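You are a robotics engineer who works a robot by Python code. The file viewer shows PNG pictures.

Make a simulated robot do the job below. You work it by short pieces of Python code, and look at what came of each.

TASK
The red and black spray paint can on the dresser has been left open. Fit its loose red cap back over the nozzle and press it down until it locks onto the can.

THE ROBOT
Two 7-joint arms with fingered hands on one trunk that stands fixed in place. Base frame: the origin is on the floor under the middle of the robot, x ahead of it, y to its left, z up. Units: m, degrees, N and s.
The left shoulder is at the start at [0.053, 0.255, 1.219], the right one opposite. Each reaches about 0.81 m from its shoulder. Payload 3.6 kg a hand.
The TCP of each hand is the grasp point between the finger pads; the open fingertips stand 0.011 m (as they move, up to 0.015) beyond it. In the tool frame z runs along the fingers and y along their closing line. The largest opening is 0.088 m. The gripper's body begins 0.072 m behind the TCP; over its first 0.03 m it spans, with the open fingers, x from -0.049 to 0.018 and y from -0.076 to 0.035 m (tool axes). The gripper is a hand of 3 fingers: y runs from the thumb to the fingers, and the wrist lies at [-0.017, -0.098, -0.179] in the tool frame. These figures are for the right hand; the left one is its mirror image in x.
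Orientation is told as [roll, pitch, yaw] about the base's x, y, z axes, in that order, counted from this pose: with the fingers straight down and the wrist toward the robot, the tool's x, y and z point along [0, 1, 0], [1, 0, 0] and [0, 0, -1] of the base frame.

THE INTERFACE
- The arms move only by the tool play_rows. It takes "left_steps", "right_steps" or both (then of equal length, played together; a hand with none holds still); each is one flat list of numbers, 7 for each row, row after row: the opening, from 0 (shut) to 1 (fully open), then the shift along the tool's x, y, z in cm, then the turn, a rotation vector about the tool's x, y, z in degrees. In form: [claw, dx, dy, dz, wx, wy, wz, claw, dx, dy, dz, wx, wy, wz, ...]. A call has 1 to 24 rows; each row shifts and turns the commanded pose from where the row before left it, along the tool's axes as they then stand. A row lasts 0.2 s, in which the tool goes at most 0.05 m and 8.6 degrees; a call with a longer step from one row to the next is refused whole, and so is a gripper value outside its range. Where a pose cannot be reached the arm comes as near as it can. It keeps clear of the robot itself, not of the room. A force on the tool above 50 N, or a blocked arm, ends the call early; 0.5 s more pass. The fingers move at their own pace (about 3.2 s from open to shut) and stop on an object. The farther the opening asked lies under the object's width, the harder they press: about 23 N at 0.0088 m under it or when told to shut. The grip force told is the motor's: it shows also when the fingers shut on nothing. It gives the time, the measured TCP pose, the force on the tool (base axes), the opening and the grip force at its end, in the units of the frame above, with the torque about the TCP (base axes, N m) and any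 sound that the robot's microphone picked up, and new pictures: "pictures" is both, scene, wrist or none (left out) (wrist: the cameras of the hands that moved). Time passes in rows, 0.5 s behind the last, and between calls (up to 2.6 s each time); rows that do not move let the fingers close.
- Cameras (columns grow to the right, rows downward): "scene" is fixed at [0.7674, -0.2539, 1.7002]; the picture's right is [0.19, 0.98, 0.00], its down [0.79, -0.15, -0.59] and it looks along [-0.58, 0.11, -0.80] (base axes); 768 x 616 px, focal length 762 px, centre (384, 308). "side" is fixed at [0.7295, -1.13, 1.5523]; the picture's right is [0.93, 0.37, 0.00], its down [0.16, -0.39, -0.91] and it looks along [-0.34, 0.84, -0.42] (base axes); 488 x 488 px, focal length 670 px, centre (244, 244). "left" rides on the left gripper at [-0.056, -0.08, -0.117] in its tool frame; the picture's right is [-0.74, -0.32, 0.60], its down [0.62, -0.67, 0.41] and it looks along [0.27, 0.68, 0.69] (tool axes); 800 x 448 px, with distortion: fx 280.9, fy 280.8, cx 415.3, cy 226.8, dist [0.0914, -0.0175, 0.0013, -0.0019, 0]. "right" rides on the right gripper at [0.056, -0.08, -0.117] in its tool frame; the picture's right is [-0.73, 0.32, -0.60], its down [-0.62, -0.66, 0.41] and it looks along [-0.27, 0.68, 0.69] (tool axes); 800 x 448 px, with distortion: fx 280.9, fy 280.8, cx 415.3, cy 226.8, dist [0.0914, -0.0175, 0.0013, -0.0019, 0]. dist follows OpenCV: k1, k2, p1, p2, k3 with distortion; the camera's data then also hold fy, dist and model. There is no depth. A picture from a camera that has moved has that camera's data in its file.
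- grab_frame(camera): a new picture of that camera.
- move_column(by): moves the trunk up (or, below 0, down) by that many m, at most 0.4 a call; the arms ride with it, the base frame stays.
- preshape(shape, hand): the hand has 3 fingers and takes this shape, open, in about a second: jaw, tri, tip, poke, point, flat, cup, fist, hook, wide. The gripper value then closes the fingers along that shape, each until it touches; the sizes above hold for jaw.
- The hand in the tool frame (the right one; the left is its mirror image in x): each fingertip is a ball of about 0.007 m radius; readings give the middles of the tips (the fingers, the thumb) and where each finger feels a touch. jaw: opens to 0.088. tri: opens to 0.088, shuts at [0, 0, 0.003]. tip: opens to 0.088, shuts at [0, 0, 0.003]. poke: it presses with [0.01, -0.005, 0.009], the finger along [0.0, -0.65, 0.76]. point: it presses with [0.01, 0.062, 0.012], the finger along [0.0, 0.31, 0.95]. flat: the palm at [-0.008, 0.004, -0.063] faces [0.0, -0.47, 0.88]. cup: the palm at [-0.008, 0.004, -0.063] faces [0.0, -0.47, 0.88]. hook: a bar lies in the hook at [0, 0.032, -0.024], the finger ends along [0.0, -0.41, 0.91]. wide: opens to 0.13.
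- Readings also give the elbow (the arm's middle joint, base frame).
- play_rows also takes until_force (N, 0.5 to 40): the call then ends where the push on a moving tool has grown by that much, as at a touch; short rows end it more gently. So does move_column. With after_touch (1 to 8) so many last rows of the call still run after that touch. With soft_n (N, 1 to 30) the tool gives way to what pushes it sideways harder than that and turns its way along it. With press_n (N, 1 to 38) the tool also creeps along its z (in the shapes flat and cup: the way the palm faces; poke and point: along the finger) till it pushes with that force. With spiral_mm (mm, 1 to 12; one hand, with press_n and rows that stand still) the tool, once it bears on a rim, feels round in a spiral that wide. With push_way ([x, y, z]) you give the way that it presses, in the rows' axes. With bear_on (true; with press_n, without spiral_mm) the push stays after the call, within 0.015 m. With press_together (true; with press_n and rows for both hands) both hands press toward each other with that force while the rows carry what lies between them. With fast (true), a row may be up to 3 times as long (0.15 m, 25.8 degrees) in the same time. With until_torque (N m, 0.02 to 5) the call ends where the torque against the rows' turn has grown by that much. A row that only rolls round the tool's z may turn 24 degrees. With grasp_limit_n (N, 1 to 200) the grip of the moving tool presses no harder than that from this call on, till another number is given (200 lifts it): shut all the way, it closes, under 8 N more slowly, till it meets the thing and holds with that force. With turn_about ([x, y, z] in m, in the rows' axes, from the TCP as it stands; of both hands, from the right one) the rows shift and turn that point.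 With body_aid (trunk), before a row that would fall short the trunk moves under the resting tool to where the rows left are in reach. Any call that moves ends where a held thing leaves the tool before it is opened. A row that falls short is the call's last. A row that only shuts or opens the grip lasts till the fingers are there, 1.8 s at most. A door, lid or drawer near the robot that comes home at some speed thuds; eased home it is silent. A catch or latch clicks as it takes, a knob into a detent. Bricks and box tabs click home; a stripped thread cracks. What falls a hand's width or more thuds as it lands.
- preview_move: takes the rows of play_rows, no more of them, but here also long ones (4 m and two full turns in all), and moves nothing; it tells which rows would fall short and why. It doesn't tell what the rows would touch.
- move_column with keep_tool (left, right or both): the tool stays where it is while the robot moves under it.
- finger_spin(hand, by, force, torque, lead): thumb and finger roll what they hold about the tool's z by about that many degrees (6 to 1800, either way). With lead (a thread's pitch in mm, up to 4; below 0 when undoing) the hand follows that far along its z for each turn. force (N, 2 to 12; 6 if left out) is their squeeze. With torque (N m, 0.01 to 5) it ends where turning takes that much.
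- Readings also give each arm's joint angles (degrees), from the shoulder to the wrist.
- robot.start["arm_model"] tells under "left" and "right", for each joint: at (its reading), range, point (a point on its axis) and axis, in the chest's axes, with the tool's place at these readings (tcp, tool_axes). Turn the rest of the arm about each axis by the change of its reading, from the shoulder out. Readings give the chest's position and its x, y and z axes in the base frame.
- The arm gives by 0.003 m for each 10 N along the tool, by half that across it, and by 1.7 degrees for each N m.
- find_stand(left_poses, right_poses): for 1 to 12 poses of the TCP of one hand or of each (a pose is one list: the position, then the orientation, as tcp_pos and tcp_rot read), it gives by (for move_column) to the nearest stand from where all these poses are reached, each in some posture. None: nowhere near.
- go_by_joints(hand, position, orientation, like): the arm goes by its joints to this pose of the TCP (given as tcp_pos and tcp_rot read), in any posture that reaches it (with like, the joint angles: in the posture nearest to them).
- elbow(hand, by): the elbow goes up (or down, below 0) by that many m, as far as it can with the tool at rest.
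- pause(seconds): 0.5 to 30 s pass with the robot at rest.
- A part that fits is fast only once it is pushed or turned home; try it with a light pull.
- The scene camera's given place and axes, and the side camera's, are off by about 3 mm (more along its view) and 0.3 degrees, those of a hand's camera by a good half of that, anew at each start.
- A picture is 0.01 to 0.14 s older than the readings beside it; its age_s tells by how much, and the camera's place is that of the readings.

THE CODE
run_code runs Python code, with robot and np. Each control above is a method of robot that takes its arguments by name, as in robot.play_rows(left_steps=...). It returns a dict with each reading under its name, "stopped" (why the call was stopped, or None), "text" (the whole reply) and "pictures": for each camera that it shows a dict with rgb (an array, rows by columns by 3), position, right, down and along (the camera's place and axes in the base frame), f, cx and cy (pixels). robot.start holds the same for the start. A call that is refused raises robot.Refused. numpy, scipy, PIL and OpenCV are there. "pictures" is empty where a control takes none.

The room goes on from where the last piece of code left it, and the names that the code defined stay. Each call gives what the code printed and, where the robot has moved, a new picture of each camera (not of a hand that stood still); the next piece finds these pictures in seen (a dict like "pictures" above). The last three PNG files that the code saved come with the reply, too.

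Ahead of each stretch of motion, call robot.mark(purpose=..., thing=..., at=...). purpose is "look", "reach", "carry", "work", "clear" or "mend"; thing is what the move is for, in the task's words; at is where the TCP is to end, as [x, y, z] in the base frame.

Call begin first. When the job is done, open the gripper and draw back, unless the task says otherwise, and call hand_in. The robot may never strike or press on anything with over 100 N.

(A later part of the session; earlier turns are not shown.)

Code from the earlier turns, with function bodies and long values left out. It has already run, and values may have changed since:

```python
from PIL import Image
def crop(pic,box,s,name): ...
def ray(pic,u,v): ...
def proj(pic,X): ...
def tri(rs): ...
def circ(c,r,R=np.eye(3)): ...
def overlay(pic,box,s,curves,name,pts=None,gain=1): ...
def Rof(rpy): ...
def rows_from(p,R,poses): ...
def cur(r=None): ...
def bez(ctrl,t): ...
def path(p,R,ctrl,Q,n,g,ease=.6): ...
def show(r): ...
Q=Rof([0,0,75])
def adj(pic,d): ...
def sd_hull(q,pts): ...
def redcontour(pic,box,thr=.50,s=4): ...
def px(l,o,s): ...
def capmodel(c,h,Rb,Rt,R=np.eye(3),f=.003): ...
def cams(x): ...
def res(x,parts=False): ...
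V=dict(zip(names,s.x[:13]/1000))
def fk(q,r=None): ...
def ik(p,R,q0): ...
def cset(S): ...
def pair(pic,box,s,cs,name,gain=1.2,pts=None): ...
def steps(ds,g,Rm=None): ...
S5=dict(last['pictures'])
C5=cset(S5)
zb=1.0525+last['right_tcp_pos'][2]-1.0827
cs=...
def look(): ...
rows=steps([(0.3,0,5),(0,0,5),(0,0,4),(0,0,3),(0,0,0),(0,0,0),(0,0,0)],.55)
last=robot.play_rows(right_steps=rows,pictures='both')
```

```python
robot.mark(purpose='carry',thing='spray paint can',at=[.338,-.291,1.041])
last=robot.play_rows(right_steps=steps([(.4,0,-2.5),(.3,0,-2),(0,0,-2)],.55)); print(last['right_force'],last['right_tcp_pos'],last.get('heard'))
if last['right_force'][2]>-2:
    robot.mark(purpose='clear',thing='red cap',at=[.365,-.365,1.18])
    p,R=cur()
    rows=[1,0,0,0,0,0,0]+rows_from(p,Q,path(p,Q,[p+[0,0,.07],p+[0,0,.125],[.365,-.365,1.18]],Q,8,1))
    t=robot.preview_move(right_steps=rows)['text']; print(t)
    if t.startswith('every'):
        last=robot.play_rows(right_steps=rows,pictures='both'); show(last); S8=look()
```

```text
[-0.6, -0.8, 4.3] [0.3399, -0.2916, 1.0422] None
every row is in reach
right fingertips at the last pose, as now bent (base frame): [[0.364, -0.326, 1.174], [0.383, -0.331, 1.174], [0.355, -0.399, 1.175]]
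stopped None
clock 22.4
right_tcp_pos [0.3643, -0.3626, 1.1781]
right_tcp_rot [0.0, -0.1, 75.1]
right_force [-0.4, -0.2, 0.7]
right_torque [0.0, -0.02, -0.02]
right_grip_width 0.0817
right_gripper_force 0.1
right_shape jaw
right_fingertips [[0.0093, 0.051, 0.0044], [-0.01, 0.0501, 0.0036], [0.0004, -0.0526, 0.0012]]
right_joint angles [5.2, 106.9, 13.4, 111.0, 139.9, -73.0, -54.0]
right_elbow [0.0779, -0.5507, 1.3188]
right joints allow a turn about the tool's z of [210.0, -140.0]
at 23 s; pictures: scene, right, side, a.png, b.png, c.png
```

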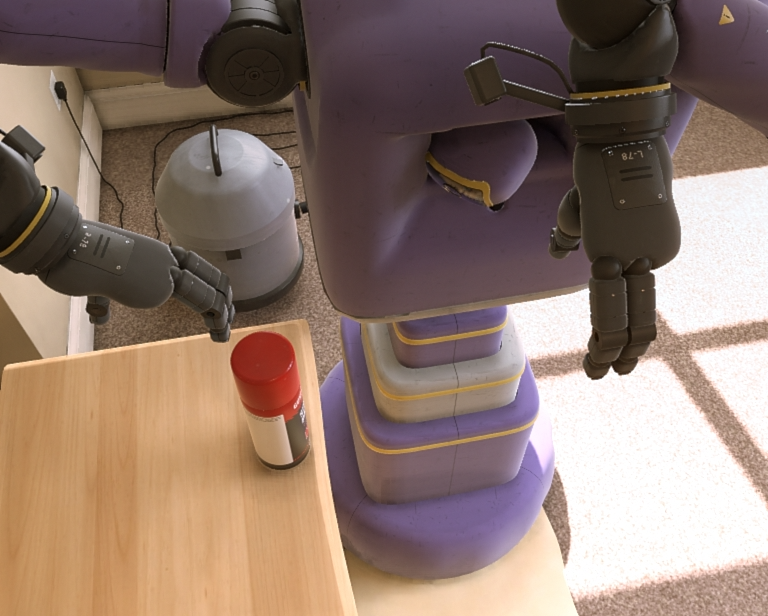

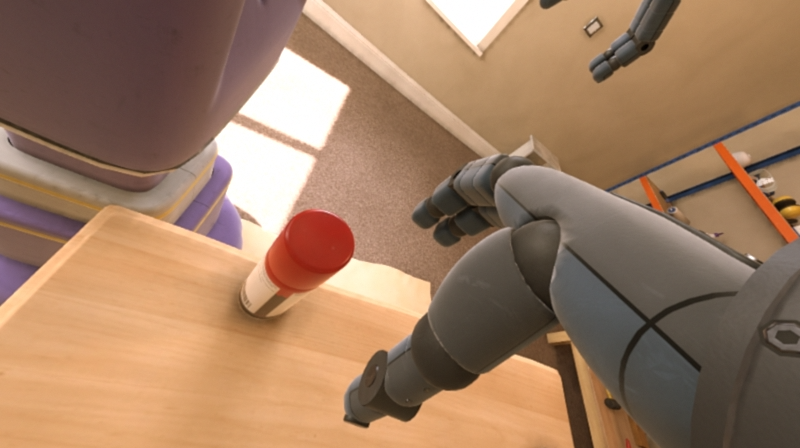

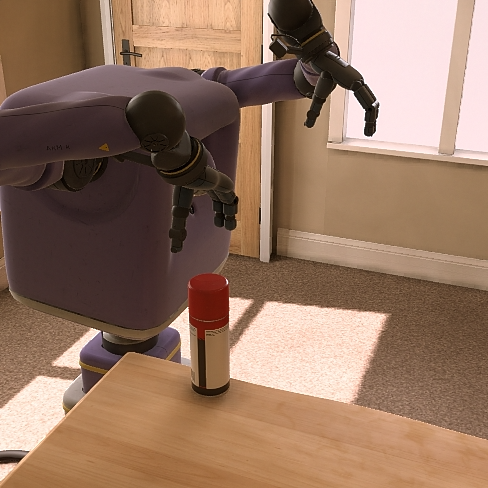

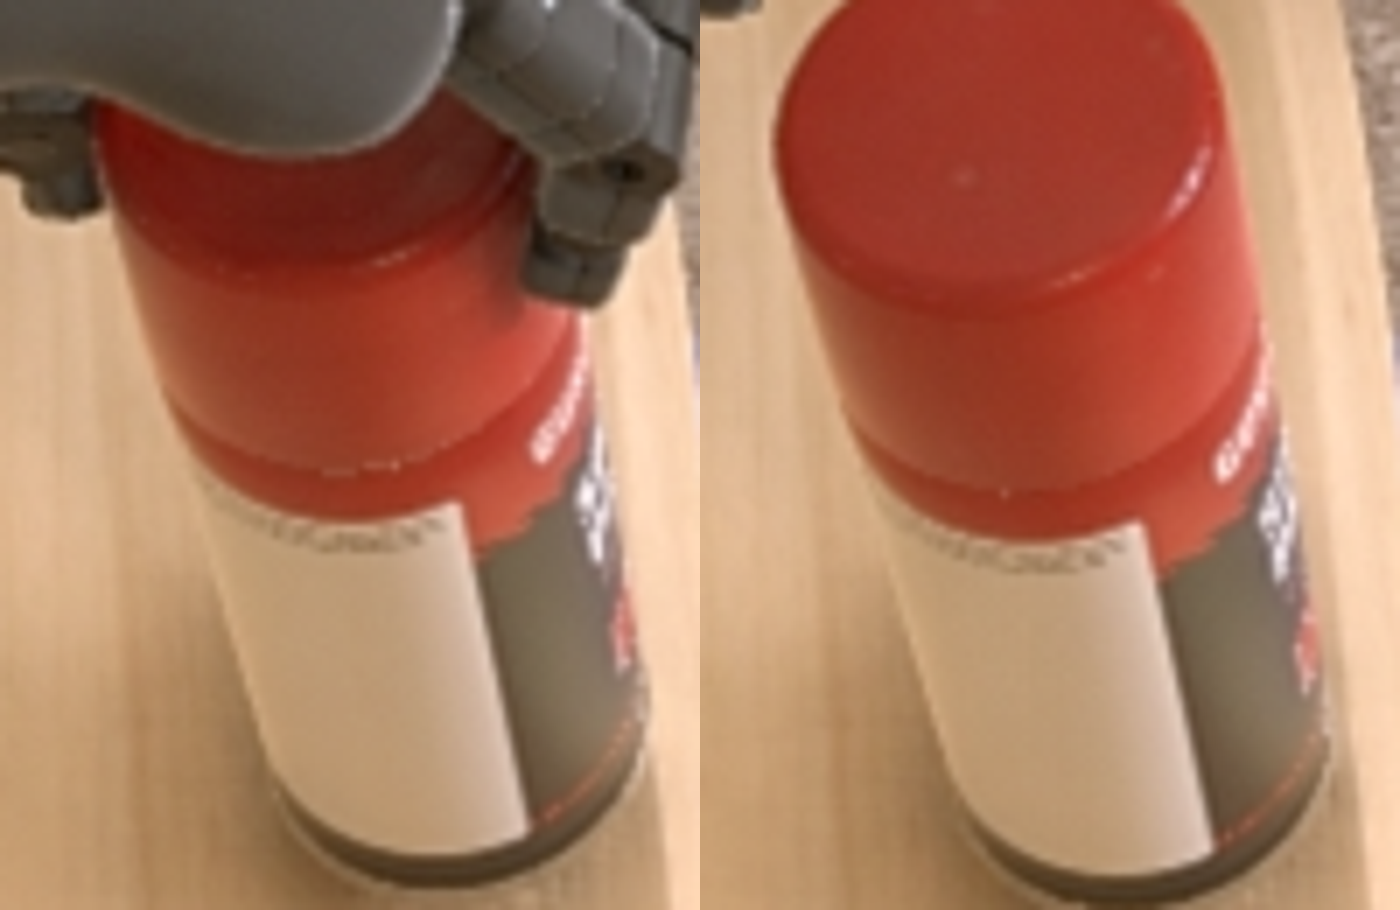

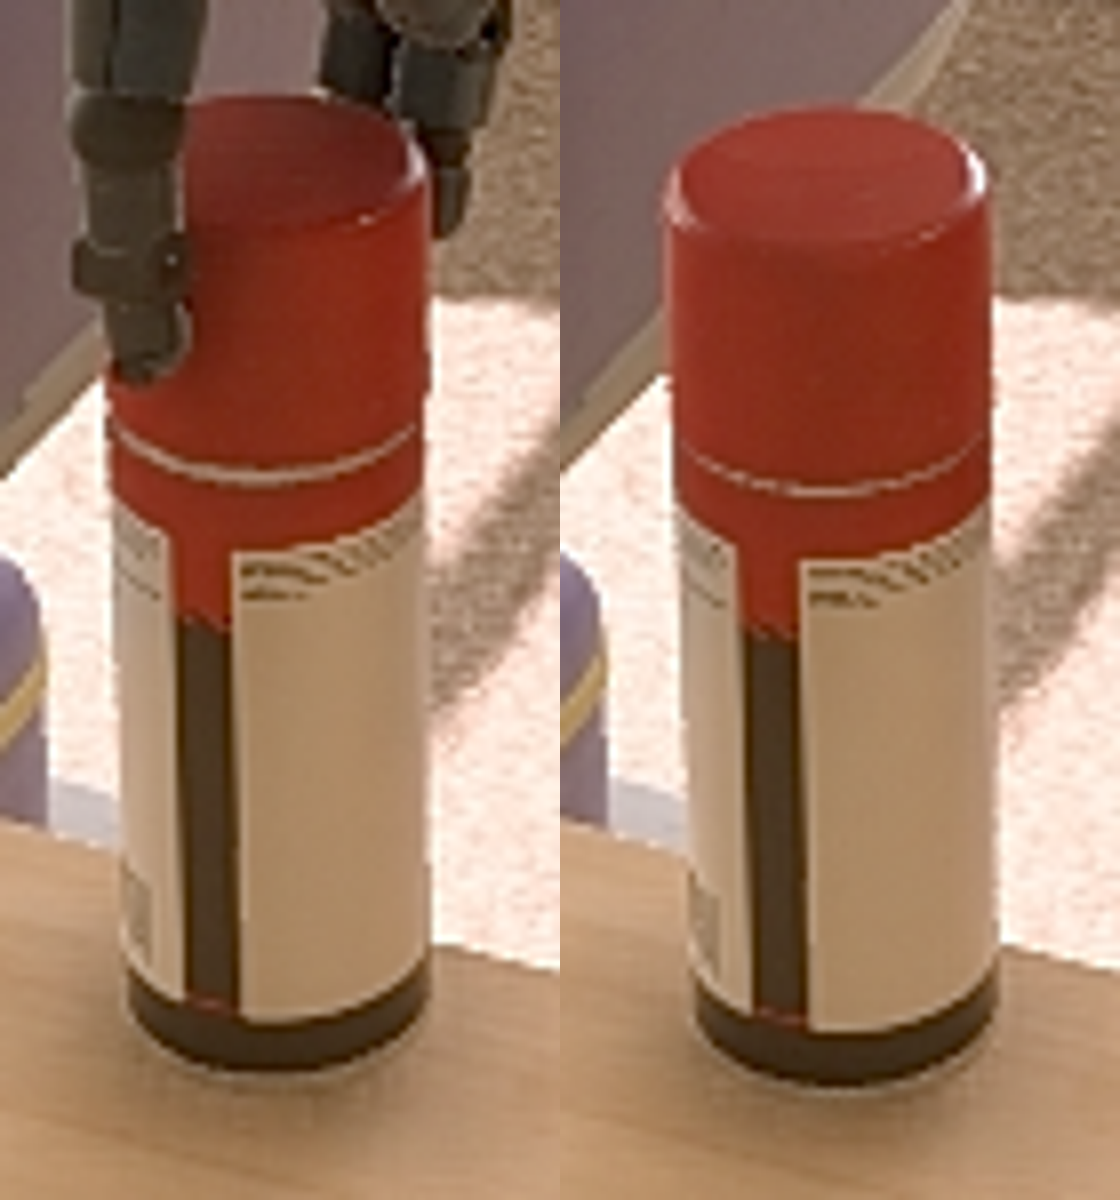

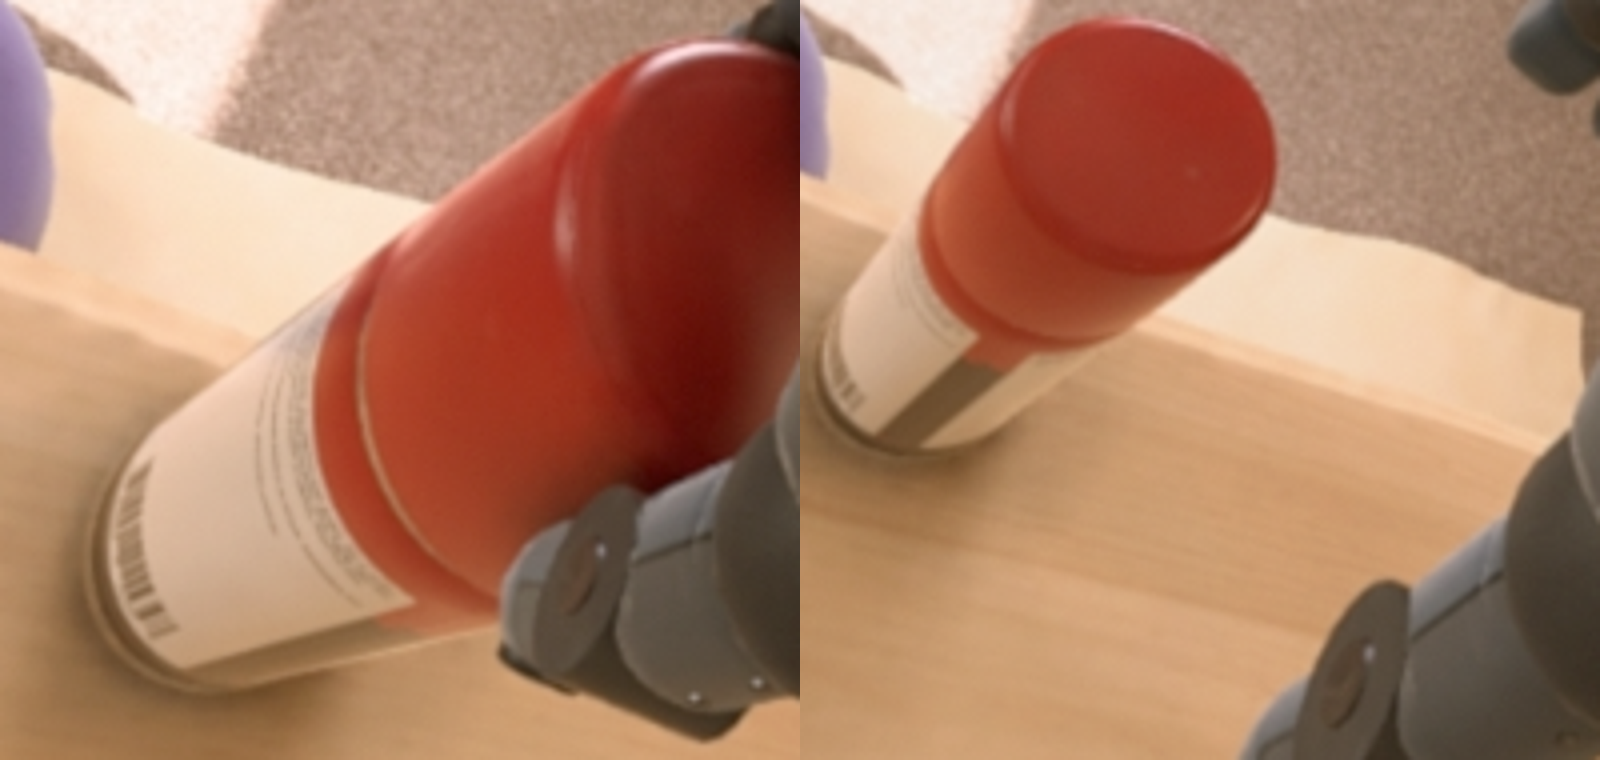

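Request:
hand_in()

```text
Handed in.
```

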